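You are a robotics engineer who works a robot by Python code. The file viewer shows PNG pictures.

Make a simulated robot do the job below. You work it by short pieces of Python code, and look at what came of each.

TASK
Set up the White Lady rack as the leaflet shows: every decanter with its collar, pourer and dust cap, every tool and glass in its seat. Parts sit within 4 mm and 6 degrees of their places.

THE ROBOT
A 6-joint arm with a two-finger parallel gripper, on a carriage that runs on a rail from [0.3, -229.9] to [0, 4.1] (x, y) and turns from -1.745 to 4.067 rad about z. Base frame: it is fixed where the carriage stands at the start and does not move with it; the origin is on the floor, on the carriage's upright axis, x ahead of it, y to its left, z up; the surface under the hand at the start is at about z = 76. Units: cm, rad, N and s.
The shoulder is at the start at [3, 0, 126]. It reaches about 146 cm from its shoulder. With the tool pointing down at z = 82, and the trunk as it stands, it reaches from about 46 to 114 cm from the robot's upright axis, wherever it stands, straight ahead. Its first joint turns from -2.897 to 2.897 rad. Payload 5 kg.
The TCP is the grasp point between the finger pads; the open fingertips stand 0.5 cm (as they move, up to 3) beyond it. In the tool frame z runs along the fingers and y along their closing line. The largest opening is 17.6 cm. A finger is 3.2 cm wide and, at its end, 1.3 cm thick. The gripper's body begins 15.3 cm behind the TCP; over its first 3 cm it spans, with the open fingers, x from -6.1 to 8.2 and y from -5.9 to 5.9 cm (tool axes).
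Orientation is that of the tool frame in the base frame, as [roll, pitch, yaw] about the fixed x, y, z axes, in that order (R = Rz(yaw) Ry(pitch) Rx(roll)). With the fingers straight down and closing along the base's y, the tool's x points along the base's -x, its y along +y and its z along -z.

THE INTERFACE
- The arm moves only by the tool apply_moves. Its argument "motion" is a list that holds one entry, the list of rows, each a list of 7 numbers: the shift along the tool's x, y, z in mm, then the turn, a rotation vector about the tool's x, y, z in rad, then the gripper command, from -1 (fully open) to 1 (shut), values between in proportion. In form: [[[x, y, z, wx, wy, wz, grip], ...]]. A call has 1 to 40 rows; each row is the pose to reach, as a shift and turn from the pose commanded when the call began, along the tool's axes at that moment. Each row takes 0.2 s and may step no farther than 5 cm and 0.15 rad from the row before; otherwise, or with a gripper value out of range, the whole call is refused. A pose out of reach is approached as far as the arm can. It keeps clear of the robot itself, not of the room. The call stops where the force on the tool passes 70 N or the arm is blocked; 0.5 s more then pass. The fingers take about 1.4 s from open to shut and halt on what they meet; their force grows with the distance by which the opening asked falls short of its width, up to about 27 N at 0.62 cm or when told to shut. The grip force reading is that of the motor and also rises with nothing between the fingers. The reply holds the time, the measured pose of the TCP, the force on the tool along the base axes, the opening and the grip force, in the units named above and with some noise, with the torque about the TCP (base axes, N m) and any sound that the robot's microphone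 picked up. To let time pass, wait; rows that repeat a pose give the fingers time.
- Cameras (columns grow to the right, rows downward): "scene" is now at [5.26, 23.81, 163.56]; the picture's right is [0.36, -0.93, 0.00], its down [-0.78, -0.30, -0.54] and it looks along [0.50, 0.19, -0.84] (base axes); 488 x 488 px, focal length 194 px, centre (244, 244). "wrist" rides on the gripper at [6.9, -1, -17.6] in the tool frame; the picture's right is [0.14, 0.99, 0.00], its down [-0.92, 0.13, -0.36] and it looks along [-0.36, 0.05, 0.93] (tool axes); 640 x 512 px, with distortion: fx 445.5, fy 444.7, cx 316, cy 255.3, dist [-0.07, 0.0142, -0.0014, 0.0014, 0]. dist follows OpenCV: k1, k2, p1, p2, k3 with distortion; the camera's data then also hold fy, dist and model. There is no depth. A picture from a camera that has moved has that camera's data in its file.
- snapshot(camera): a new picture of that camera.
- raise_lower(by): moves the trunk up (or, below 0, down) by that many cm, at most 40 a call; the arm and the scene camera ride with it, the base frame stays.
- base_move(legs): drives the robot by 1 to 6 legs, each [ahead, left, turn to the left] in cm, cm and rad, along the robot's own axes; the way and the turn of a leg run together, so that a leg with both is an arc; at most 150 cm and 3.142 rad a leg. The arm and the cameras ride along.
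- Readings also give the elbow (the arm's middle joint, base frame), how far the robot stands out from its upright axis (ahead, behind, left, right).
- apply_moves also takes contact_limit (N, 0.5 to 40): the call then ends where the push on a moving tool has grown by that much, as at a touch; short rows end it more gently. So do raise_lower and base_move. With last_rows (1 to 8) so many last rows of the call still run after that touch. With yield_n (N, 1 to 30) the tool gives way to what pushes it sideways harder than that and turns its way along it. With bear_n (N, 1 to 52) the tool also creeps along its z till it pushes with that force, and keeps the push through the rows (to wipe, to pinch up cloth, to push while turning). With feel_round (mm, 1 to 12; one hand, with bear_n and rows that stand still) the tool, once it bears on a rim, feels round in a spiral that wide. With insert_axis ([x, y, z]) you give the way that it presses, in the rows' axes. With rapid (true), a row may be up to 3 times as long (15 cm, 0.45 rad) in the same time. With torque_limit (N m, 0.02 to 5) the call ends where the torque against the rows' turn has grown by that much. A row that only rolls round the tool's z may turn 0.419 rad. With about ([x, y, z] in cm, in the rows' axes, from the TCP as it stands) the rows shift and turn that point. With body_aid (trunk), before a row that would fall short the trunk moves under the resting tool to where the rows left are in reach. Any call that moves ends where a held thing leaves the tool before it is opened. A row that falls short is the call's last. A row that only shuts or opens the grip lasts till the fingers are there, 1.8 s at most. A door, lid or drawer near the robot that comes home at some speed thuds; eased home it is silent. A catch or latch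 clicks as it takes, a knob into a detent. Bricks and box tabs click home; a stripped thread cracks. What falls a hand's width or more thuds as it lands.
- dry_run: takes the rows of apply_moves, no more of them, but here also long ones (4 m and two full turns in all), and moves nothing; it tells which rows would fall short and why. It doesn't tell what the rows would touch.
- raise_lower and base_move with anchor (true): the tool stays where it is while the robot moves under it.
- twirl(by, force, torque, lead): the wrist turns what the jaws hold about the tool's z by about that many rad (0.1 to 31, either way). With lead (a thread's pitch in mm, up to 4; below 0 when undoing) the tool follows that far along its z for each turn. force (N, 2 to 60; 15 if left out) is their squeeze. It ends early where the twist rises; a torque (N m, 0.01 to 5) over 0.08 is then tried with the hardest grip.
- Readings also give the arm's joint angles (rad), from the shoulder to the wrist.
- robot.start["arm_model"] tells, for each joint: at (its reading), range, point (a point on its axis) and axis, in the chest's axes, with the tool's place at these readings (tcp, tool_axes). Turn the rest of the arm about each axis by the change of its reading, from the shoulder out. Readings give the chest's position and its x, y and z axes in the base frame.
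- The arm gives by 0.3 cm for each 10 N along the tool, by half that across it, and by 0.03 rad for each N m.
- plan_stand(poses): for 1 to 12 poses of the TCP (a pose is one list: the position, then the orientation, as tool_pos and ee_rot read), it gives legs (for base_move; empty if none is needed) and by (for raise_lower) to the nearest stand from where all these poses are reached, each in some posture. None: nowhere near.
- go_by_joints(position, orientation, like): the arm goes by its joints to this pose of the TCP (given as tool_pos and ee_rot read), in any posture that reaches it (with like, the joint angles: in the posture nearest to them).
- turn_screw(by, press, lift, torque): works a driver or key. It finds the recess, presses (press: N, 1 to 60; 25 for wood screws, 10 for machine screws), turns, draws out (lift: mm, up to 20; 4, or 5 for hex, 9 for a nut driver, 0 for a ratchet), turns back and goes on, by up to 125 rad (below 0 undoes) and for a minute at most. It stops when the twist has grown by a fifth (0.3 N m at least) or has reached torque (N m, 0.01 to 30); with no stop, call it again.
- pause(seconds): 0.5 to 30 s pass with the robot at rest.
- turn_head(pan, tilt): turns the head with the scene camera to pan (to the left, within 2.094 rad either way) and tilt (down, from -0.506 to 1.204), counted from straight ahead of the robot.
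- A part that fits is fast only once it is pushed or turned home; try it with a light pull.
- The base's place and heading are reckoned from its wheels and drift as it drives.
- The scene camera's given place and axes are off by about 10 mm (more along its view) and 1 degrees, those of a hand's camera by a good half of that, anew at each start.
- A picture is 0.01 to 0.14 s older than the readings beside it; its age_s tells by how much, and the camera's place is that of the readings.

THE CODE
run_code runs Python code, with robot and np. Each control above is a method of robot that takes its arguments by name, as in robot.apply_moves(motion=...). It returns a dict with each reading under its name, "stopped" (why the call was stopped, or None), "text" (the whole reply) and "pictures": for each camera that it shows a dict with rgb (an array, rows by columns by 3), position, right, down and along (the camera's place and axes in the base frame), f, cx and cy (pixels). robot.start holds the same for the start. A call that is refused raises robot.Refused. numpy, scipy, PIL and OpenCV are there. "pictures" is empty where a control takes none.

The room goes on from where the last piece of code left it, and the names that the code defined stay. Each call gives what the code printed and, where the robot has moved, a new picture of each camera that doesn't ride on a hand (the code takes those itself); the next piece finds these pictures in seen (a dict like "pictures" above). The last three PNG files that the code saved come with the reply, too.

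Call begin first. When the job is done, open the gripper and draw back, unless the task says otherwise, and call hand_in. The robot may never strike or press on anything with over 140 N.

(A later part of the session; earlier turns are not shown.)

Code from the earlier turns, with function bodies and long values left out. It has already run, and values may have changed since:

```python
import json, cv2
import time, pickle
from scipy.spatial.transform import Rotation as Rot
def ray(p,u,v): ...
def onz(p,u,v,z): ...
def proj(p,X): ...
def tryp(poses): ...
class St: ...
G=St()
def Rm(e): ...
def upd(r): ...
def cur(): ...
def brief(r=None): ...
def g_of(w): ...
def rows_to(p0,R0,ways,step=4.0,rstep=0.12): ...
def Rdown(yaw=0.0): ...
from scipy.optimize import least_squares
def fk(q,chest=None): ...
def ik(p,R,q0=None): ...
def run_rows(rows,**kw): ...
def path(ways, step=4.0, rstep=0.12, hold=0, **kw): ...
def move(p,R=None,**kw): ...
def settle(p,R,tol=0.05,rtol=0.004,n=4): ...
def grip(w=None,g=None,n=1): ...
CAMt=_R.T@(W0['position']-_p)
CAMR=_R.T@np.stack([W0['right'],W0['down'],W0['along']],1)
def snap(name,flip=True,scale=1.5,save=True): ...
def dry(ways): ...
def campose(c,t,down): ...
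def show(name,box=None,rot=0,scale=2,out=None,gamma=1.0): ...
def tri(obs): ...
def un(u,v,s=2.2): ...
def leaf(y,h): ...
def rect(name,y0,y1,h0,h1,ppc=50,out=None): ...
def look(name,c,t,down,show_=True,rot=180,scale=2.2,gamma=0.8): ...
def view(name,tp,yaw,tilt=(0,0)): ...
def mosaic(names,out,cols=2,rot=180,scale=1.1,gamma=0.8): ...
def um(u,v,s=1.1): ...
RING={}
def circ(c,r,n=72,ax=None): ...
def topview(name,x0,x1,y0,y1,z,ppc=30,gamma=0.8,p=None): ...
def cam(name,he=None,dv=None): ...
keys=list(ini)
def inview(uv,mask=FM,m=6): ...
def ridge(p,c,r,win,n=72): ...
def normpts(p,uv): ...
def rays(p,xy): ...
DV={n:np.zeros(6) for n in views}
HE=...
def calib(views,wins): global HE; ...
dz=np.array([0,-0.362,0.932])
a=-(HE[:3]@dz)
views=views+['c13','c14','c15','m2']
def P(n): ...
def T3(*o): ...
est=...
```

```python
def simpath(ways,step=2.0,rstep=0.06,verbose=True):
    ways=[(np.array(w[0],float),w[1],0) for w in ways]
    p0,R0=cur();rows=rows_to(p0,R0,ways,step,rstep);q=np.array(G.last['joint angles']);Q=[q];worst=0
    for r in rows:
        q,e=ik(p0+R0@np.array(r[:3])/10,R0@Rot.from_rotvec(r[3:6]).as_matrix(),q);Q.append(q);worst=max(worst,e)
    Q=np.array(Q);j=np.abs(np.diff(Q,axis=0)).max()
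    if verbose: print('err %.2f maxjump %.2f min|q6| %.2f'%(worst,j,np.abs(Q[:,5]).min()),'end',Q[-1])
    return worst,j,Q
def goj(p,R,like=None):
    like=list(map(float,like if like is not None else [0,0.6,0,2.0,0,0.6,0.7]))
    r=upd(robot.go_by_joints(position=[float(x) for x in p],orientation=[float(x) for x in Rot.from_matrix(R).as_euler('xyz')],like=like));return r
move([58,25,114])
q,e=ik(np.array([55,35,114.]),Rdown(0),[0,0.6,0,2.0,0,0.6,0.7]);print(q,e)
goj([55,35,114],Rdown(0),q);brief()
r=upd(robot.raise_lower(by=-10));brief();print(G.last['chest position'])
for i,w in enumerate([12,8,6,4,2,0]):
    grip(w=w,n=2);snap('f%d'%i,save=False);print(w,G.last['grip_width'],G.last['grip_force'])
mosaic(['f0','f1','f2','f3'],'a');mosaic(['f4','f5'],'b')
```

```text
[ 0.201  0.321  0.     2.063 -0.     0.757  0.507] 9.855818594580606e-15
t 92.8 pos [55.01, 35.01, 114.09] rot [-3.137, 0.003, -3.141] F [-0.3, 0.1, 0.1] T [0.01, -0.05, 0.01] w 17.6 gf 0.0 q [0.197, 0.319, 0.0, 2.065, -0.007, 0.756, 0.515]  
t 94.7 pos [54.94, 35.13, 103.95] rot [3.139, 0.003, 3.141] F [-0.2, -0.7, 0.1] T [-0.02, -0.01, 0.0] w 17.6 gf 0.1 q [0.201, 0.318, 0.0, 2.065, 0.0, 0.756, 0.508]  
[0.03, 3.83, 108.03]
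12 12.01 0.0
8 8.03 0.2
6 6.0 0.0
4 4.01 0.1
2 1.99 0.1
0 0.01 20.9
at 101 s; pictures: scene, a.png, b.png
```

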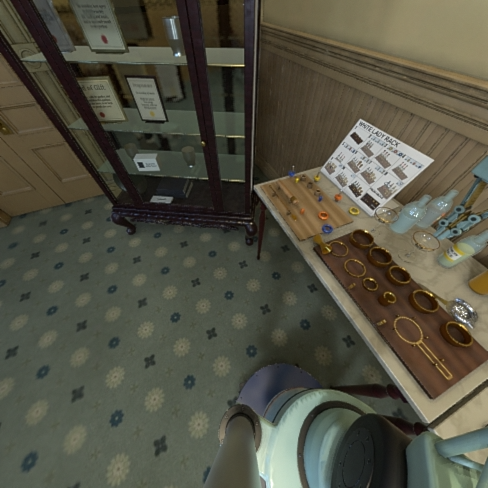

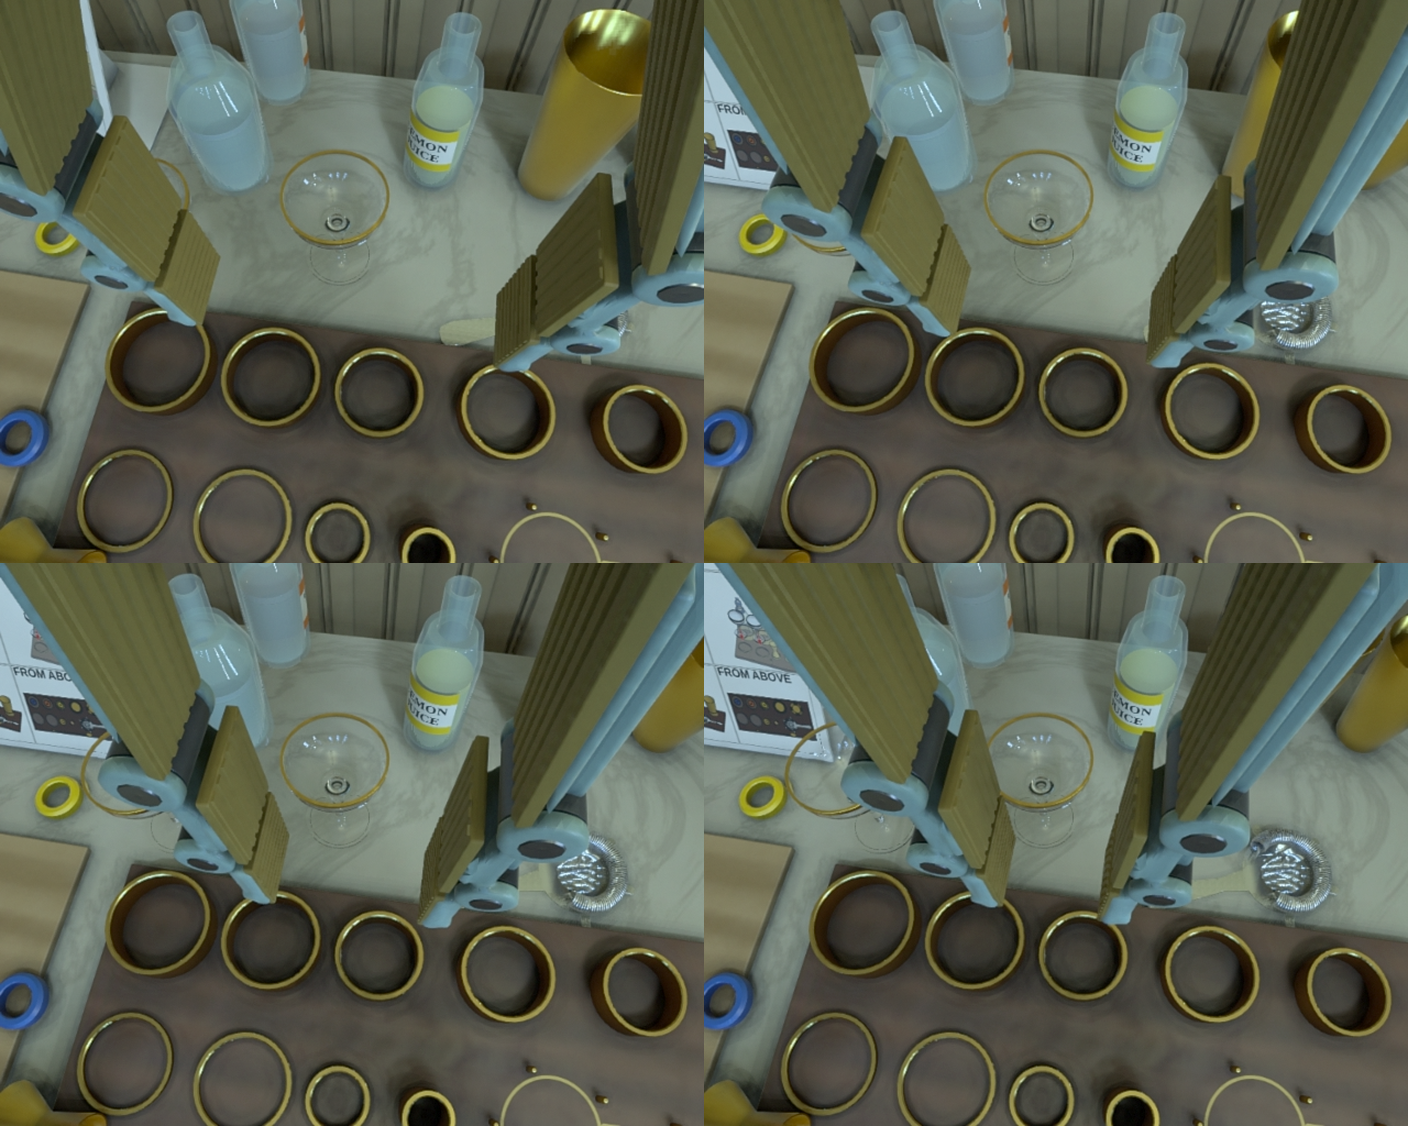

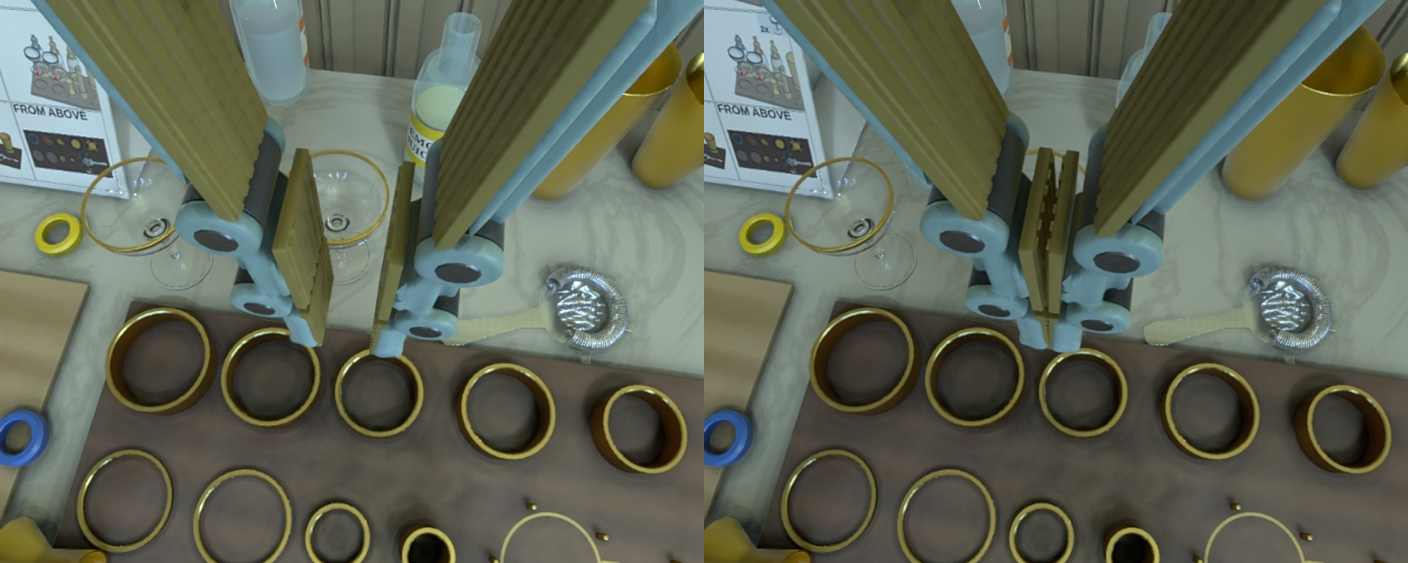

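```python
Ct=CAMt+CAMR@HE[:3];CR=CAMR@Rot.from_rotvec(HE[3:]).as_matrix()
TC=dict(G.pics['f0']);TC['position']=Ct;TC['right'],TC['down'],TC['along']=CR.T
print(Ct,CR)
def onplane(p,u,v,ax,val):
    o,d=ray(p,u,v);return o+d*(val-o[ax])/d[ax]
for w,pts in [(17.6,[un(236,600),un(287,459),un(1165,733),un(1160,574),un(102,508),un(183,346)]),(12,[um(199,325),um(220,256),um(494,367),um(497,294),um(160,283),um(186,210)]),(8,[um(953,335),um(971,268),um(1148,365),um(1152,291)]),(4,[um(1003,905),um(1102,920)])]:
    for i,q in enumerate(pts):
        o,d=ray(TC,*q);s=np.sign(d[1]+0.0)
        print(w,'by y',onplane(TC,*q,1,s*w/2),'by x',onplane(TC,*q,0,1.6 if (i%2==0 or w==4) else -1.6))
# wall: table back edge, wainscot rail
for n,u,v in [('c17',660,562),('c17',1100,622),('c18',600,510),('c18',1075,572)]: print('tab back',onz(P(n),*un(u,v),75.85))
show('f5',box=(200,150,480,380),rot=180,scale=4,gamma=.7)
```

```text
[  6.657  -0.991 -17.398] [[ 0.148 -0.916 -0.373]
 [ 0.989  0.136  0.06 ]
 [-0.004 -0.378  0.926]]
17.6 by y [ 1.852  8.8   -0.436] by x [1.6   9.313 0.454]
17.6 by y [-1.192  8.8   -0.385] by x [-1.6    9.309  0.5  ]
17.6 by y [ 1.545 -8.8    0.651] by x [ 1.6   -8.716  0.456]
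17.6 by y [-1.746 -8.8    0.717] by x [-1.6   -8.664  0.402]
17.6 by y [ 1.993  8.8   -4.756] by x [ 1.6    9.625 -3.69 ]
17.6 by y [-1.045  8.8   -4.498] by x [-1.6    9.506 -3.569]
12 by y [1.999 6.    0.898] by x [1.6   6.598 2.463]
12 by y [-1.111  6.     1.08 ] by x [-1.6    6.44   2.244]
12 by y [ 1.463 -6.     2.884] by x [ 1.6   -5.868  2.349]
12 by y [-1.881 -6.     2.947] by x [-1.6   -5.835  2.278]
12 by y [ 1.912  6.    -3.288] by x [ 1.6   6.46 -2.36]
12 by y [-0.85   6.    -3.132] by x [-1.6    6.698 -1.707]
8 by y [2.057 4.    1.068] by x [1.6   4.496 2.903]
8 by y [-0.978  4.     1.374] by x [-1.6    4.406  2.902]
8 by y [ 1.51  -4.     3.569] by x [ 1.6   -3.947  3.201]
8 by y [-2.261 -4.     4.307] by x [-1.6   -3.777  2.699]
4 by y [2.054 2.    1.023] by x [1.6   2.295 2.838]
4 by y [ 1.347 -2.     3.97 ] by x [ 1.6   -1.952  2.95 ]
tab back [94.509 46.036 75.85 ]
tab back [94.769 17.093 75.85 ]
tab back [94.46  28.373 75.85 ]
tab back [94.402 -2.068 75.85 ]
at 101 s; pictures: f5.png
```

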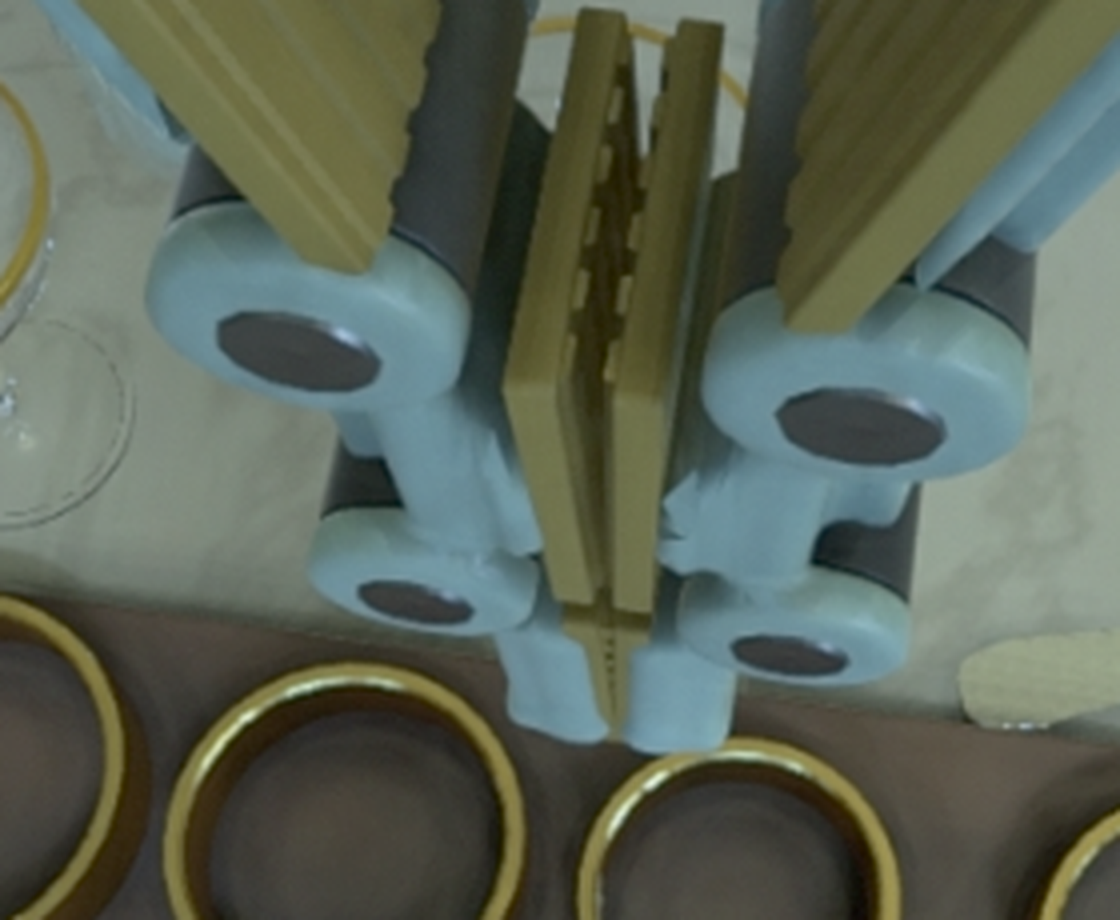

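```python
for u,v in [(613,735),(608,660),(603,605),(590,395)]:
    print(onplane(TC,480-u/4-.5,380-v/4-.5,0,1.6))
print(onplane(TC,480-650/4-.5,380-20/4-.5,0,-1.6))
for n in ['v1','l0','l1','m1','c1','c3','c9','c14','f0','f5']:
    p=G.pics[n];Rc=np.stack([p['right'],p['down'],p['along']],1)
    print(n,p['tR'].T@(p['position']-p['tp']),Rot.from_matrix(CAMR.T@p['tR'].T@Rc).as_rotvec()*1000,p['age_s'])
r=robot.snapshot(camera='wrist');print(r.keys(),r['text'])
```

```text
[1.6   0.326 2.614]
[ 1.6    0.3   -0.356]
[ 1.6    0.297 -2.066]
[ 1.6    0.249 -6.512]
[-1.6    0.32  -6.416]
v1 [  7.015  -0.707 -17.789] [-1.268  0.78   1.076] 0.026
l0 [  7.081  -0.86  -17.669] [-2.07  -0.312  0.98 ] 0.034
l1 [  6.817  -0.712 -17.777] [1.659 2.848 0.391] 0.044
m1 [  7.007  -0.773 -17.833] [-0.267  2.802  1.423] 0.024
c1 [  6.831  -0.7   -17.597] [-0.32   2.013  1.251] 0.041
c3 [  6.791  -1.262 -17.659] [ 0.82  -1.465  2.52 ] 0.03
c9 [  7.164  -1.178 -17.749] [2.944 1.197 0.414] 0.024
c14 [  7.002  -0.709 -17.539] [0.787 0.758 0.988] 0.032
f0 [  6.945  -0.895 -17.843] [ 0.045 -1.438 -0.284] 0.043
f5 [  6.935  -0.895 -17.843] [ 0.116 -1.488 -0.284] 0.033
dict_keys(['stopped', 'text', 'taken', 'pictures']) taken
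at 101 s; pictures: none, as the robot has not moved
```

```python
names=[n for n in G.pics]
A=[];b=[]
for n in names:
    p=G.pics[n];A.append(p['tR']);b.append(p['position']-p['tp'])
m=np.array([6.9,-1,-17.65])
for n in names:
    p=G.pics[n];Rc=np.stack([p['right'],p['down'],p['along']],1)
    d=p['position']-p['tR']@m-p['tp'];a=np.arctan2(p['tp'][1]-5.9,p['tp'][0]-2.3)
    print(n,p['tp'],'d',d,'rad/tan',np.array([d[0]*np.cos(a)+d[1]*np.sin(a),-d[0]*np.sin(a)+d[1]*np.cos(a)]),Rot.from_matrix(Rc@CAMR.T@p['tR'].T).as_rotvec()*1000)
for i in range(4):
    r=upd(robot.pause(seconds=0.5));p=robot.snapshot(camera='wrist')['pictures']['wrist']
    print(r['tool_pos'],r['ee_rot'],p['position'],p['along'],r['chest position'],fk(r['joint angles'])[0])
```

```text
v1 [ 54.93  27.97 107.88] d [-0.113  0.293  0.14 ] rad/tan [0.009 0.314] [ 1.275 -1.105 -0.728]
l0 [59.58 79.99 99.29] d [-0.143  0.15  -0.099] rad/tan [0.031 0.205] [ 1.021 -1.954 -0.692]
l1 [74.69 73.59 90.02] d [0.015 0.274 0.175] rad/tan [0.198 0.19 ] [1.751 1.658 2.28 ]
l2 [74.42 89.69 90.09] d [-0.133  0.192  0.014] rad/tan [0.059 0.226] [-1.014 -0.237  1.616]
l3 [77.27 85.74 98.9 ] d [-0.115  0.245  0.117] rad/tan [0.1   0.252] [ 1.877  0.657 -2.096]
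l4 [ 81.21  79.68 105.73] d [-0.038  0.248  0.147] rad/tan [0.142 0.207] [1.792 0.064 1.405]
m1 [46.97 84.62 99.11] d [-0.067  0.228  0.2  ] rad/tan [0.165 0.17 ] [ 2.992  0.184 -0.983]
m2 [46.55 69.98 91.65] d [-0.251  0.215 -0.046] rad/tan [0.034 0.329] [ 0.993 -1.781  1.554]
m3 [45.6  92.59 89.97] d [-0.127  0.125 -0.079] rad/tan [0.055 0.17 ] [ 2.098 -0.391  1.697]
c1 [49.98 81.92 99.06] d [-0.3    0.067 -0.053] rad/tan [-0.102  0.29 ] [-0.017  2.345 -0.47 ]
c2 [51.98 77.93 98.86] d [-0.148  0.102  0.173] rad/tan [0.001 0.18 ] [-1.034 -1.786 -2.974]
c3 [47.99 51.96 98.12] d [-0.043  0.281  0.009] rad/tan [0.169 0.228] [ 0.372 -0.861 -2.879]
c4 [48.03 48.12 95.9 ] d [-0.173  0.189  0.026] rad/tan [0.001 0.256] [-0.313  0.072  0.667]
c5 [46.01 46.05 93.95] d [-0.181  0.077  0.119] rad/tan [-0.081  0.179] [ 2.36   0.401 -0.964]
c6 [45.98 25.8  94.07] d [-0.155  0.334 -0.03 ] rad/tan [-0.003  0.368] [-0.817  0.097 -1.172]
c7 [47.86 12.04 93.87] d [-0.188  0.39   0.106] rad/tan [-0.135  0.411] [ 0.518 -1.141 -1.026]
c8 [50.16 16.09 96.05] d [-0.128  0.178 -0.064] rad/tan [-0.088  0.201] [-0.78   1.117 -1.758]
c9 [50.03 27.89 96.03] d [-0.219  0.231  0.101] rad/tan [-0.102  0.301] [ 3.188 -0.319  0.026]
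c10 [50.02 55.03 96.91] d [ 0.014  0.243 -0.05 ] rad/tan [0.184 0.159] [ 0.586 -1.576 -1.139]
c11 [47.87 79.96 97.02] d [-0.101  0.299  0.073] rad/tan [0.202 0.242] [-2.031  0.312 -2.633]
c12 [44.95 62.14 97.14] d [-0.131  0.186  0.016] rad/tan [0.07  0.217] [ 0.734 -0.317  0.869]
c13 [45.95 35.87 92.22] d [-0.251  0.29   0.136] rad/tan [-0.043  0.382] [-1.186 -2.065 -0.428]
c14 [48.09 36.09 93.94] d [-0.106  0.3    0.081] rad/tan [0.077 0.308] [ 0.829  1.185 -0.281]
c15 [47.99 30.08 93.94] d [-0.088  0.154  0.054] rad/tan [-0.006  0.177] [ 1.964  0.296 -2.633]
c17 [ 58.04  39.94 102.9 ] d [-0.136  0.255  0.153] rad/tan [0.017 0.288] [ 1.939 -0.029  0.167]
c18 [ 59.94  17.95 102.95] d [-0.141  0.294  0.217] rad/tan [-0.078  0.317] [-0.287 -0.715 -1.736]
f0 [ 54.94  35.12 103.95] d [-0.045  0.105  0.193] rad/tan [0.011 0.114] [-1.435 -0.153 -0.261]
f1 [ 54.94  35.12 103.95] d [-0.045  0.105  0.193] rad/tan [0.011 0.114] [-1.49  -0.088 -0.279]
f2 [ 54.93  35.12 103.96] d [-0.035  0.105  0.183] rad/tan [0.02  0.109] [-1.558 -0.095 -0.233]
f3 [ 54.93  35.12 103.95] d [-0.035  0.105  0.193] rad/tan [0.02  0.109] [-1.49  -0.042 -0.276]
f4 [ 54.93  35.12 103.95] d [-0.035  0.105  0.193] rad/tan [0.02  0.109] [-1.54  -0.095 -0.279]
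f5 [ 54.93  35.12 103.95] d [-0.035  0.105  0.193] rad/tan [0.02  0.109] [-1.49  -0.088 -0.279]
[54.93, 35.12, 103.95] [3.139, 0.003, 3.14] [ 47.94  34.19 121.77] [ 0.362  0.05  -0.931] [0.02, 3.83, 108.02] [ 55.014  35.052 103.974]
[54.94, 35.12, 103.95] [3.139, 0.003, 3.14] [ 47.94  34.19 121.77] [ 0.362  0.05  -0.931] [0.02, 3.83, 108.02] [ 55.014  35.052 103.974]
[54.94, 35.12, 103.95] [3.139, 0.003, 3.14] [ 47.94  34.19 121.77] [ 0.362  0.05  -0.931] [0.02, 3.83, 108.02] [ 55.014  35.052 103.974]
[54.93, 35.12, 103.95] [3.139, 0.003, 3.14] [ 47.94  34.19 121.77] [ 0.362  0.05  -0.931] [0.02, 3.83, 108.02] [ 55.014  35.052 103.974]
at 103 s; pictures: scene
```

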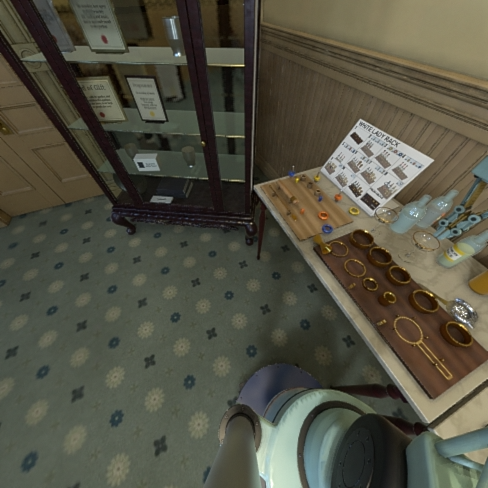

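```python
nm=[n for n in G.pics if n not in('f1','f2','f3','f4','f5')]
A=np.vstack([np.hstack([G.pics[n]['tR'],np.eye(3)]) for n in nm]+[np.array([[0,0,2.,0,0,0]])]);b=np.concatenate([G.pics[n]['position']-G.pics[n]['tp'] for n in nm]+[[2*-17.62]])
x=np.linalg.lstsq(A,b,rcond=None)[0];print(x,np.std(A@x-b))
MT=x[:3];BIAS=x[3:]
MR=Rot.from_matrix([G.pics[n]['tR'].T@np.stack([G.pics[n][k] for k in('right','down','along')],1) for n in nm]).mean().as_matrix()
CAMt,CAMR=MT,MR
Ct=MT+MR@HE[:3];CR=MR@Rot.from_rotvec(HE[3:]).as_matrix()
TC['position']=Ct;TC['right'],TC['down'],TC['along']=CR.T
print(Ct)
for u,v in [(613,735),(608,660),(603,605),(590,395)]: print(onplane(TC,480-u/4-.5,380-v/4-.5,0,1.6))
for w,pts in [(17.6,[un(236,600),un(287,459),un(1165,733),un(1160,574)]),(12,[um(199,325),um(220,256),um(494,367),um(497,294)]),(8,[um(953,335),um(971,268),um(1148,365),um(1152,291)])]:
    print(w,[onplane(TC,*q,0,1.6 if i%2==0 else -1.6) for i,q in enumerate(pts)])
def pose_of(p):
    R=Rot.from_matrix(np.stack([p['right'],p['down'],p['along']],1)).as_matrix()@MR.T
    return np.array(p['position'])-R@MT,R
G.cache=None
def upd(r):
    if 'tool_pos' in r: G.last=r;G.cache=None
    return r
def cur():
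    if G.cache is None: G.cache=pose_of(robot.snapshot(camera='wrist')['pictures']['wrist'])
    return G.cache[0].copy(),G.cache[1].copy()
def err(p,R):
    pc,Rc=cur();return np.r_[pc-p,1000*Rot.from_matrix(Rc@R.T).as_rotvec()]
grip(w=8)
tp=np.array([62,45,106.]);t0=time.time()
move(tp,Rdown(0),hold=1);print(err(tp,Rdown(0)))
for i in range(5):
    move(tp,Rdown(0),hold=1);print(err(tp,Rdown(0)))
print(time.time()-t0)
```

```text
[  6.918  -0.965 -17.597  -0.123   0.197   0.118] 0.07951379479571344
[  6.537  -1.268 -17.23 ]
[1.6   0.029 2.304]
[ 1.6    0.002 -0.595]
[ 1.6   -0.002 -2.264]
[ 1.6   -0.053 -6.604]
17.6 [array([1.6  , 8.789, 0.168]), array([-1.6  ,  8.883,  0.387]), array([ 1.6  , -8.806,  0.225]), array([-1.6  , -8.826,  0.33 ])]
12 [array([1.6  , 6.146, 2.136]), array([-1.6  ,  6.061,  2.11 ]), array([ 1.6  , -6.02 ,  2.066]), array([-1.6  , -6.034,  2.173])]
8 [array([1.6  , 4.098, 2.573]), array([-1.6  ,  4.059,  2.764]), array([ 1.6  , -4.142,  2.892]), array([-1.6  , -4.004,  2.583])]
[ 0.123 -0.048 -0.168 -2.348  4.273 -0.286]
[-0.088  0.048  0.071 -1.707 -1.314 -0.991]
[-0.037 -0.005  0.079  0.397  2.064 -1.069]
[ 0.029  0.11  -0.039 -0.98   1.645  0.393]
[-0.021 -0.045 -0.109  7.552 -0.018  8.242]
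[ 0.142  0.055  0.061  0.288  0.388 -0.687]
10.758381843566895
at 108 s; pictures: scene
```

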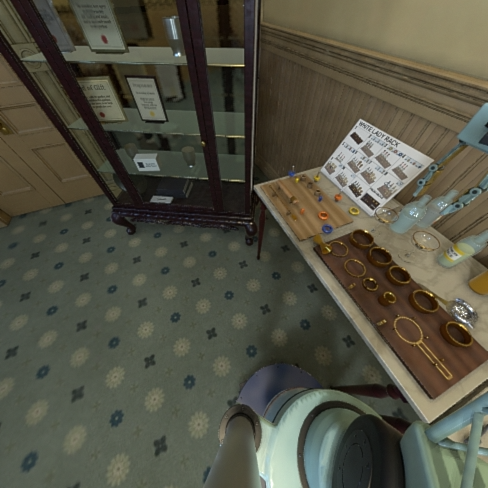

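```python
def rel(d,hold=1,**kw):
    p0,R0=cur();row=[*map(float,R0.T@np.array(d)*10),0,0,0,G.grip]
    r=run_rows([row]*(1+hold),**kw);p1,R1=cur();return p1-p0,1000*Rot.from_matrix(R1@R0.T).as_rotvec()
for d in [[0,0,0],[0.02,0,0],[0.02,0,0],[0.05,0,0],[0.05,0,0],[0.1,0,0],[0.1,0,0],[-0.05,0,0],[-0.05,0,0],[-0.1,0,0],[0,0.05,0],[0,0.05,0],[0,0.1,0],[0,-0.1,0],[0,0,-0.1],[0,0,-0.1],[0,0,-0.3],[0,0,-0.3],[0,0,-0.3],[0,0,-1],[0,0,-1]]:
    a,b=rel(d);print(d,a-d,b,np.array(G.last['tool_pos'])+BIAS-cur()[0])
```

```text
[0, 0, 0] [-0.058 -0.018  0.047] [-5.42  -4.662 -0.372] [-0.107 -0.081 -0.05 ]
[0.02, 0, 0] [-0.017 -0.     0.011] [ 0.013 -0.186 -0.054] [-0.111 -0.08  -0.052]
[0.02, 0, 0] [-0.019  0.     0.   ] [ 0.002 -0.036  0.006] [-0.111 -0.081 -0.052]
[0.05, 0, 0] [ 0.032 -0.059  0.078] [ 1.809 -2.383 -0.078] [-0.063 -0.062 -0.18 ]
[0.05, 0, 0] [-0.058 -0.002 -0.009] [-0.09 -0.1  -0.07] [-0.065 -0.06  -0.181]
[0.1, 0, 0] [ 0.007  0.051 -0.1  ] [-0.532  1.322  0.119] [-0.062  0.049 -0.021]
[0.1, 0, 0] [-0.15  -0.007 -0.07 ] [-0.546 -0.015  0.402] [ 0.138 -0.064 -0.011]
[-0.05, 0, 0] [ 0.131 -0.024 -0.048] [-0.7    1.083 -0.297] [-0.123  0.08   0.088]
[-0.05, 0, 0] [ 0.046 -0.008 -0.002] [0.081 0.229 0.016] [-0.119  0.088  0.089]
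[-0.1, 0, 0] [-0.049 -0.003  0.061] [ 0.271 -2.926  0.266] [ 0.01  -0.018  0.098]
[0, 0.05, 0] [0.027 0.074 0.007] [0.63  1.886 0.393] [ 0.013 -0.032  0.031]
[0, 0.05, 0] [-0.008 -0.068  0.001] [ 0.105 -0.122  0.022] [ 0.011 -0.034  0.03 ]
[0, 0.1, 0] [0.026 0.009 0.044] [-3.167 -0.948  0.594] [-0.225  0.037 -0.044]
[0, -0.1, 0] [-0.202  0.026 -0.044] [ 3.72  -0.377 -1.384] [ 0.047 -0.008 -0.07 ]
[0, 0, -0.1] [0.009 0.016 0.099] [-0.198  0.079 -0.084] [ 0.049 -0.014 -0.069]
[0, 0, -0.1] [-0.033  0.037 -0.013] [-0.212  1.865  0.155] [ 0.152 -0.091 -0.036]
[0, 0, -0.3] [-0.075  0.126 -0.022] [0.215 0.283 0.36 ] [ 0.277 -0.198 -0.044]
[0, 0, -0.3] [ 0.204 -0.283  0.015] [-0.506 -0.843  0.845] [-0.097  0.135 -0.069]
[0, 0, -0.3] [ 0.059  0.101 -0.135] [ 1.943 -0.504 -0.405] [-0.016 -0.096 -0.025]
[0, 0, -1] [-0.077 -0.009  0.049] [-2.308 -0.205  0.179] [-0.13   0.083  0.056]
[0, 0, -1] [ 0.103 -0.012 -0.065] [ 0.029 -0.731 -0.415] [-0.003 -0.074 -0.139]
at 119 s; pictures: scene
```

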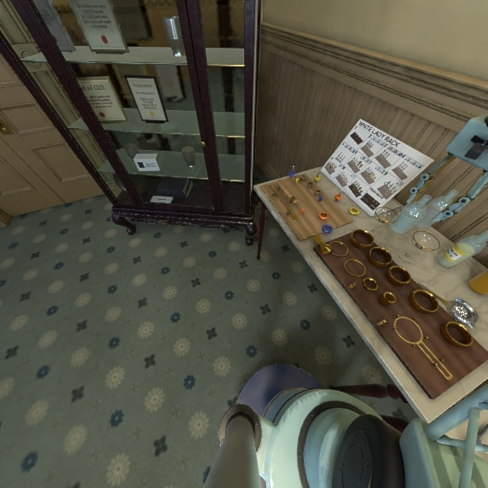

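```python
def fmask(p):
    # finger mask from a simple model, for the opening at which the picture was taken
    w=p['w'];m=np.zeros((512,640),np.uint8)
    tip=np.interp(w,[0,4,8,12,17.6],[2.8,2.9,2.8,2.2,0.4])
    for s in(1,-1):
        for (z0,z1,y0,y1,hx) in[(tip-4.5,tip+0.1,w/2-0.1,w/2+1.5,1.8),(tip-10.5,tip-4,w/2-0.1,w/2+3.2,2.2)]:
            pts=np.array([[x,s*y,z] for x in(-hx,hx) for y in(y0,y1) for z in(z0,z1)])
            uv=proj(dict(TC,dist=np.zeros(5)),pts);cv2.fillConvexPoly(m,cv2.convexHull(uv.round().astype(np.int32)),1)
        pts=np.array([[x,s*y,z] for x in(-2,2) for (y,z) in[(w/2+0.2,tip-9),(w/2+3.2,tip-9),(w/4+2,-13),(w/4+6,-13)]])
        uv=proj(dict(TC,dist=np.zeros(5)),pts);cv2.fillConvexPoly(m,cv2.convexHull(np.clip(uv,-3000,3000).round().astype(np.int32)),1)
    return cv2.dilate(m,np.ones((9,9),np.uint8))
def inview(uv,mask=None,m=6):
    mask=G.mask if mask is None else mask
    ok=(uv[:,0]>m)&(uv[:,0]<640-m)&(uv[:,1]>m)&(uv[:,1]<512-m)
    ii=np.clip(uv.round().astype(int),0,[639,511]);return ok&(mask[ii[:,1],ii[:,0]]==0)
def pnp(name,use=None,sp=0.1,sr=0.002):
    G.mask=fmask(G.pics[name]);dv=np.zeros(6)
    for win in(4,2):
        p=cam(name,HE,dv);obs=[]
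        for k in use or keys:
            e=ridge(p,RING[k][:3],RING[k][3],win)
            if len(e)>20:
                e=e[e[:,2]<np.median(e[:,2])*1.25];obs.append((k,normpts(p,e[:,:2])))
        def f(x):
            p=cam(name,HE,x);res=[x[:3]/sp,x[3:]/sr]
            for k,xy in obs:
                c=RING[k];d=rays(p,xy);Q=p['position']+d*((c[2]-p['position'][2])/d[:,2])[:,None]
                e=(np.linalg.norm(Q[:,:2]-c[:2],axis=1)-c[3])/0.05;res.append(np.sign(e)*np.sqrt(2*(np.sqrt(1+e*e)-1)))
            return np.concatenate(res)
        dv=least_squares(f,dv).x
    DV[name]=dv;return dv
def tcp_of(p):
    R=np.stack([p['right'],p['down'],p['along']],1)@CR.T
    return p['position']-R@Ct,R
grip(g=-1);move([48,38,96],Rdown(0),hold=2)
cmd=np.zeros(3);out=[]
for i,d in enumerate([[0,0,0],[0,0,0],[0.05,0,0],[0.05,0,0],[0.05,0,0],[0.1,0,0],[0.1,0,0],[-0.05,0,0],[-0.05,0,0],[-0.1,0,0],[0,0.05,0],[0,0.05,0],[0,0.1,0],[0,-0.1,0],[0,0,-0.1],[0,0,-0.3],[0,0,-0.3],[0,0,-1],[0,0,-1],[1,0,0],[0,1,0],[-1,-1,0]]):
    rel(d);cmd+=d;snap('t',save=False);pnp('t')
    a,Ra=tcp_of(P('t'));b,Rb=pose_of(G.pics['t']);c=np.array(G.last['tool_pos'])+BIAS
    o=np.array([48,38,96])+cmd
    print(d,'vis',a-o,(1000*Rot.from_matrix(Ra@Rdown(0).T).as_rotvec()).round(1),'cam-vis',b-a,'read-vis',c-a);out.append([a-o,b-a,c-a])
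print(np.std(out,0),np.mean(out,0))
```

```text
[0, 0, 0] vis [-0.199  0.108  0.156] [-0.6  2.3 -1.8] cam-vis [-0.042  0.011  0.   ] read-vis [ 0.066 -0.041 -0.158]
[0, 0, 0] vis [-0.196  0.11   0.161] [-0.5  2.2 -1.9] cam-vis [-0.044  0.009 -0.004] read-vis [ 0.073 -0.043 -0.153]
[0.05, 0, 0] vis [-0.146  0.07   0.165] [-0.5  2.6 -1.8] cam-vis [ 0.193 -0.025 -0.089] read-vis [ 0.013  0.006 -0.087]
[0.05, 0, 0] vis [-0.195  0.074  0.157] [-0.7  2.6 -1.9] cam-vis [ 0.186 -0.021 -0.079] read-vis [ 0.001  0.013 -0.079]
[0.05, 0, 0] vis [-0.169  0.026  0.16 ] [-0.4  1.8 -1.8] cam-vis [-0.092 -0.015 -0.117] read-vis [-0.015  0.041 -0.112]
[0.1, 0, 0] vis [-0.105  0.076  0.145] [-0.6  3.2 -2. ] cam-vis [0.067 0.07  0.016] read-vis [-0.119 -0.04  -0.057]
[0.1, 0, 0] vis [-0.12   0.025  0.148] [-0.3  2.5 -2.1] cam-vis [-0.014 -0.097 -0.043] read-vis [-0.073 -0.058 -0.07 ]
[-0.05, 0, 0] vis [-0.168  0.067  0.153] [-0.6  2.4 -1.9] cam-vis [-0.106 -0.09   0.   ] read-vis [-0.035  0.019 -0.015]
[-0.05, 0, 0] vis [-0.116  0.07   0.156] [-0.5  2.3 -1.9] cam-vis [-0.091 -0.09   0.006] read-vis [-0.028  0.017 -0.018]
[-0.1, 0, 0] vis [-0.109  0.102  0.157] [-0.3  2.  -1.7] cam-vis [ 0.026 -0.053 -0.058] read-vis [-0.014 -0.015  0.121]
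[0, 0.05, 0] vis [-0.101  0.049  0.156] [-0.1  2.5 -1.8] cam-vis [ 0.02  -0.047 -0.059] read-vis [-0.022 -0.012  0.122]
[0, 0.05, 0] vis [-0.102  0.     0.154] [-0.2  2.5 -1.8] cam-vis [ 0.021 -0.049 -0.058] read-vis [-0.021 -0.013  0.124]
[0, 0.1, 0] vis [-0.169  0.104  0.19 ] [-0.7  2.3 -1.7] cam-vis [-0.058 -0.064 -0.055] read-vis [ 0.056  0.053 -0.162]
[0, -0.1, 0] vis [-0.127  0.054  0.194] [ 0.6  2.9 -2.1] cam-vis [ 0.016 -0.087 -0.124] read-vis [-0.007 -0.057 -0.006]
[0, 0, -0.1] vis [-0.128  0.076  0.164] [-0.7  3.  -1.8] cam-vis [-0.005  0.017 -0.095] read-vis [-0.056 -0.08   0.014]
[0, 0, -0.3] vis [-0.152  0.067  0.224] [-1.1  2.7 -1.8] cam-vis [-0.073 -0.037 -0.133] read-vis [ 0.058 -0.01  -0.016]
[0, 0, -0.3] vis [-0.144  0.063  0.183] [-0.5  2.2 -1.8] cam-vis [ 0.047 -0.086 -0.06 ] read-vis [ 0.     0.074 -0.075]
[0, 0, -1] vis [-0.149  0.053  0.173] [-0.5  3.3 -1.7] cam-vis [ 0.185  0.054 -0.092] read-vis [ 0.005  0.144 -0.055]
[0, 0, -1] vis [-0.191  0.022  0.233] [-0.   2.3 -1.6] cam-vis [ 0.013 -0.134 -0.065] read-vis [ 0.077  0.035 -0.045]
[1, 0, 0] vis [-0.217  0.031  0.132] [-0.3  5.6 -1.8] cam-vis [ 0.061  0.052 -0.117] read-vis [ 0.033 -0.095 -0.094]
[0, 1, 0] vis [-0.166  0.118  0.191] [-3.4  1.6 -1.4] cam-vis [ 0.016  0.043 -0.073] read-vis [0.072 0.049 0.047]
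[-1, -1, 0] vis [-0.199  0.086  0.107] [ 2.6 -0.1 -2.2] cam-vis [ 0.065 -0.03  -0.044] read-vis [ 0.075 -0.1   -0.059]
[[0.035 0.031 0.027]
 [0.084 0.055 0.043]
 [0.052 0.057 0.082]] [[-0.153  0.066  0.166]
 [ 0.018 -0.03  -0.061]
 [ 0.006 -0.005 -0.038]]
at 134 s; pictures: scene
```

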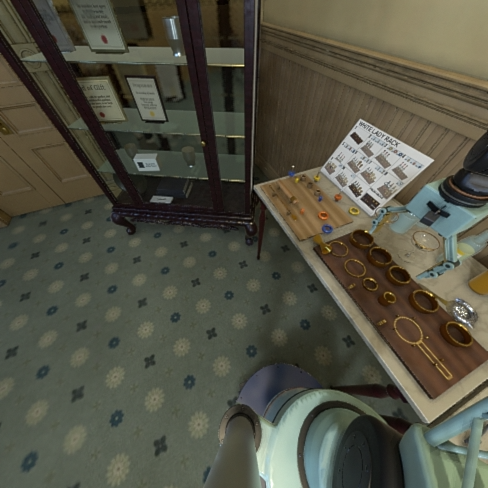

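```python
def meas():
    pc=robot.snapshot(camera='wrist')['pictures']['wrist'];a,Ra=pose_of(pc)
    b=np.array(G.last['tool_pos'])+BIAS;Rb=Rm(G.last['ee_rot'])
    return (a+b)/2,Rot.from_matrix([Ra,Rb]).mean().as_matrix()
G.p,G.R=meas();G.var=0.05**2;G.Ra=G.R.copy();G.rg=1.0;G.pm=G.p.copy()
def cur(): return G.p.copy(),G.R.copy()
def upd(r):
    if 'tool_pos' in r:
        G.last=r;G.p,G.R=meas();G.Ra=G.R.copy();G.var=0.06**2;G.rg=1.0;G.pm=G.p.copy()
    return r
def run_rows(rows,**kw):
    p0,R0=cur();r=robot.apply_moves(motion=[rows],**kw);G.last=r;G.grip=rows[-1][6] if not r['stopped'] else G.grip
    pm,Rmm=meas();G.Ra=Rmm;G.pm=pm
    l=rows[-1];pp=p0+R0@np.array(l[:3])/10;Rp=R0@Rot.from_rotvec(l[3:6]).as_matrix()
    dist=np.linalg.norm(pp-p0)+20*np.linalg.norm(l[3:6]);inn=pm-pp;rin=Rot.from_matrix(Rmm@Rp.T).as_rotvec()
    G.inn=inn
    if r['stopped'] or np.linalg.norm(inn)>0.35+0.005*dist or np.linalg.norm(rin)>0.03 or any(k in kw for k in('bear_n','yield_n','about')):
        G.p,G.R,G.var,G.rg=pm,Rmm,0.06**2,1.0
    elif dist<0.12:
        G.p,G.R=pp,Rp
    else:
        G.var+=0.015**2+(0.02**2)*dist;k=G.var/(G.var+0.055**2);G.p=pp+k*inn;G.var*=1-k
        G.rg=max(0.15,G.rg/(1+G.rg));G.R=Rot.from_rotvec(G.rg*rin).as_matrix()@Rp
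    return r
def snap(name,save=False,**k):
    p=dict(robot.snapshot(camera='wrist')['pictures']['wrist'])
    Rc=G.Ra@MR;p['position']=G.p+G.Ra@MT;p['right'],p['down'],p['along']=Rc.T
    p['tp'],p['tR'],p['w']=G.p.copy(),G.Ra.copy(),G.last['grip_width'];G.pics[name]=p;DV.pop(name,None)
    return p
def brief(r=None):
    r=r or G.last
    print('t',r['t'],'p',G.p.round(2),'F',r['wrist_force'],'T',r['wrist_torque'],'w',r['grip_width'],'gf',r['grip_force'],'q',np.round(r['joint angles'],2).tolist(),('STOP '+str(r['stopped'])) if r['stopped'] else '')
    for l in r['text'].split('\n'):
        if not any(l.startswith(k) for k in ['t:','tool_pos','ee_rot','wrist_','grip_','joint','elbow','trunk t','robot x','stands','chest','head pan']): print('   >',l)
def line_xz(obs):
    A=[];b=[]
    for n,u,v in obs:
        o,d=ray(P(n),*un(u,v));nn=np.array([d[2],-d[0]]);nn/=np.linalg.norm(nn);A.append(nn);b.append(nn@o[[0,2]])
    x=np.linalg.lstsq(np.array(A),np.array(b),rcond=None)[0];return x,np.array(A)@x-b
print('rail lower edge',line_xz([('l0',700,116),('l4',700,224),('c17',1200,33)]))
print('rail board upper',line_xz([('l0',700,56),('l4',700,97)]))
for z in (110,112,115): print(onz(P('l4'),*un(700,40),z),onz(P('l0'),*un(700,20),z))
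show('l4',box=(0,380,640,512),rot=180,scale=2.2,out='a',gamma=.7)
show('l0',box=(0,420,640,512),rot=180,scale=2.2,out='b',gamma=.7)
```

```text
rail lower edge (array([ 97.636, 109.648]), array([-0.024, -0.041,  0.065]))
rail board upper (array([102.76 , 113.096]), array([0., 0.]))
[730.323  94.724 110.   ] [ 67.886  81.119 110.   ]
[475.595  88.897 112.   ] [ 81.966  83.054 112.   ]
[ 93.502  80.156 115.   ] [103.086  85.957 115.   ]
at 134 s; pictures: a.png, b.png
```

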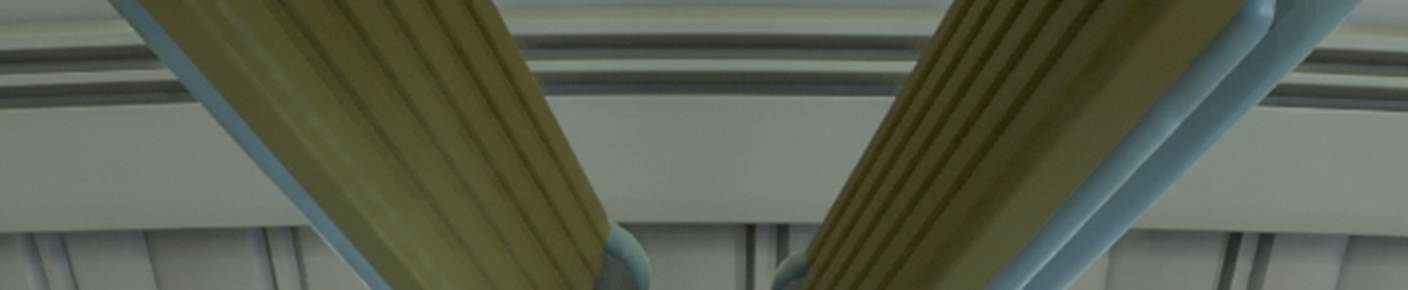

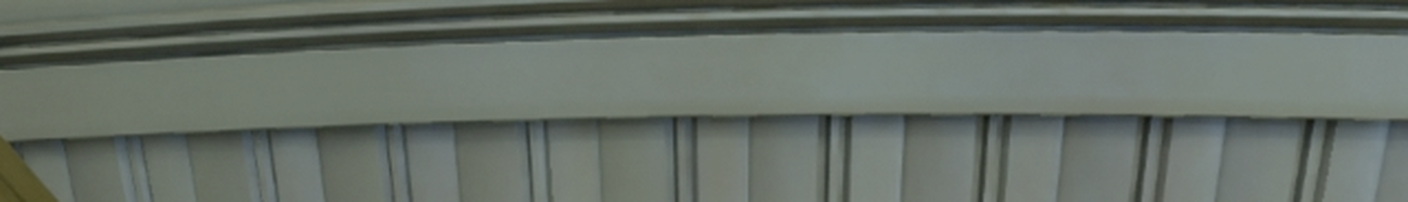

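```python
def Rt(yaw,tilt=0.0):
    # tool down, then leaned so that the fingers point toward the horizontal direction 'yaw' (camera behind)
    return Rot.from_euler('z',yaw).as_matrix()@Rot.from_euler('y',-tilt).as_matrix()@np.diag([-1.,1,-1])
def go(p,R,check=True,**kw):
    p=np.array(p,float)
    if check:
        e,j,Q=simpath([(p,R)],verbose=False)
        if e>0.1 or j>0.45: raise RuntimeError('bad path %s err %.2f jump %.2f %s'%(p,e,j,Q[-1]))
    kw.setdefault('hold',1)
    r=move(p,R,**kw)
    if r['stopped'] and 'contact_limit' not in kw: brief();raise RuntimeError('stopped')
    return r
def vw(name,p,R):
    go(p,R,hold=2);snap(name);print(name,G.p.round(2),np.round(G.last['joint angles'],2))
go([55,40,106],Rdown(0))
vw('d1',[72,46,103],Rt(0,0.25))
vw('d2',[82,42,104],Rt(0.9,0.35))
vw('d3',[76,28,103],Rt(0,0.25))
go([72,50,110],Rt(0,0.2))
vw('d4',[76,52,108],Rt(-1.0,0.15))
mosaic(['d1','d2','d3','d4'],'a')
```

```text
d1 [ 72.05  46.   102.87] [ 0.13  0.51  0.    1.78 -0.22  0.66  0.74]
d2 [ 82.04  41.99 104.1 ] [ 0.35  0.55  0.    1.69  0.32  0.62 -0.78]
d3 [ 75.99  28.03 103.06] [ 0.38  0.45  0.    1.89 -0.14  0.56  0.44]
d4 [ 75.92  52.09 107.98] [ 0.09  0.65  0.    1.37 -0.17  1.14  1.69]
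at 145 s; pictures: scene, a.png
```

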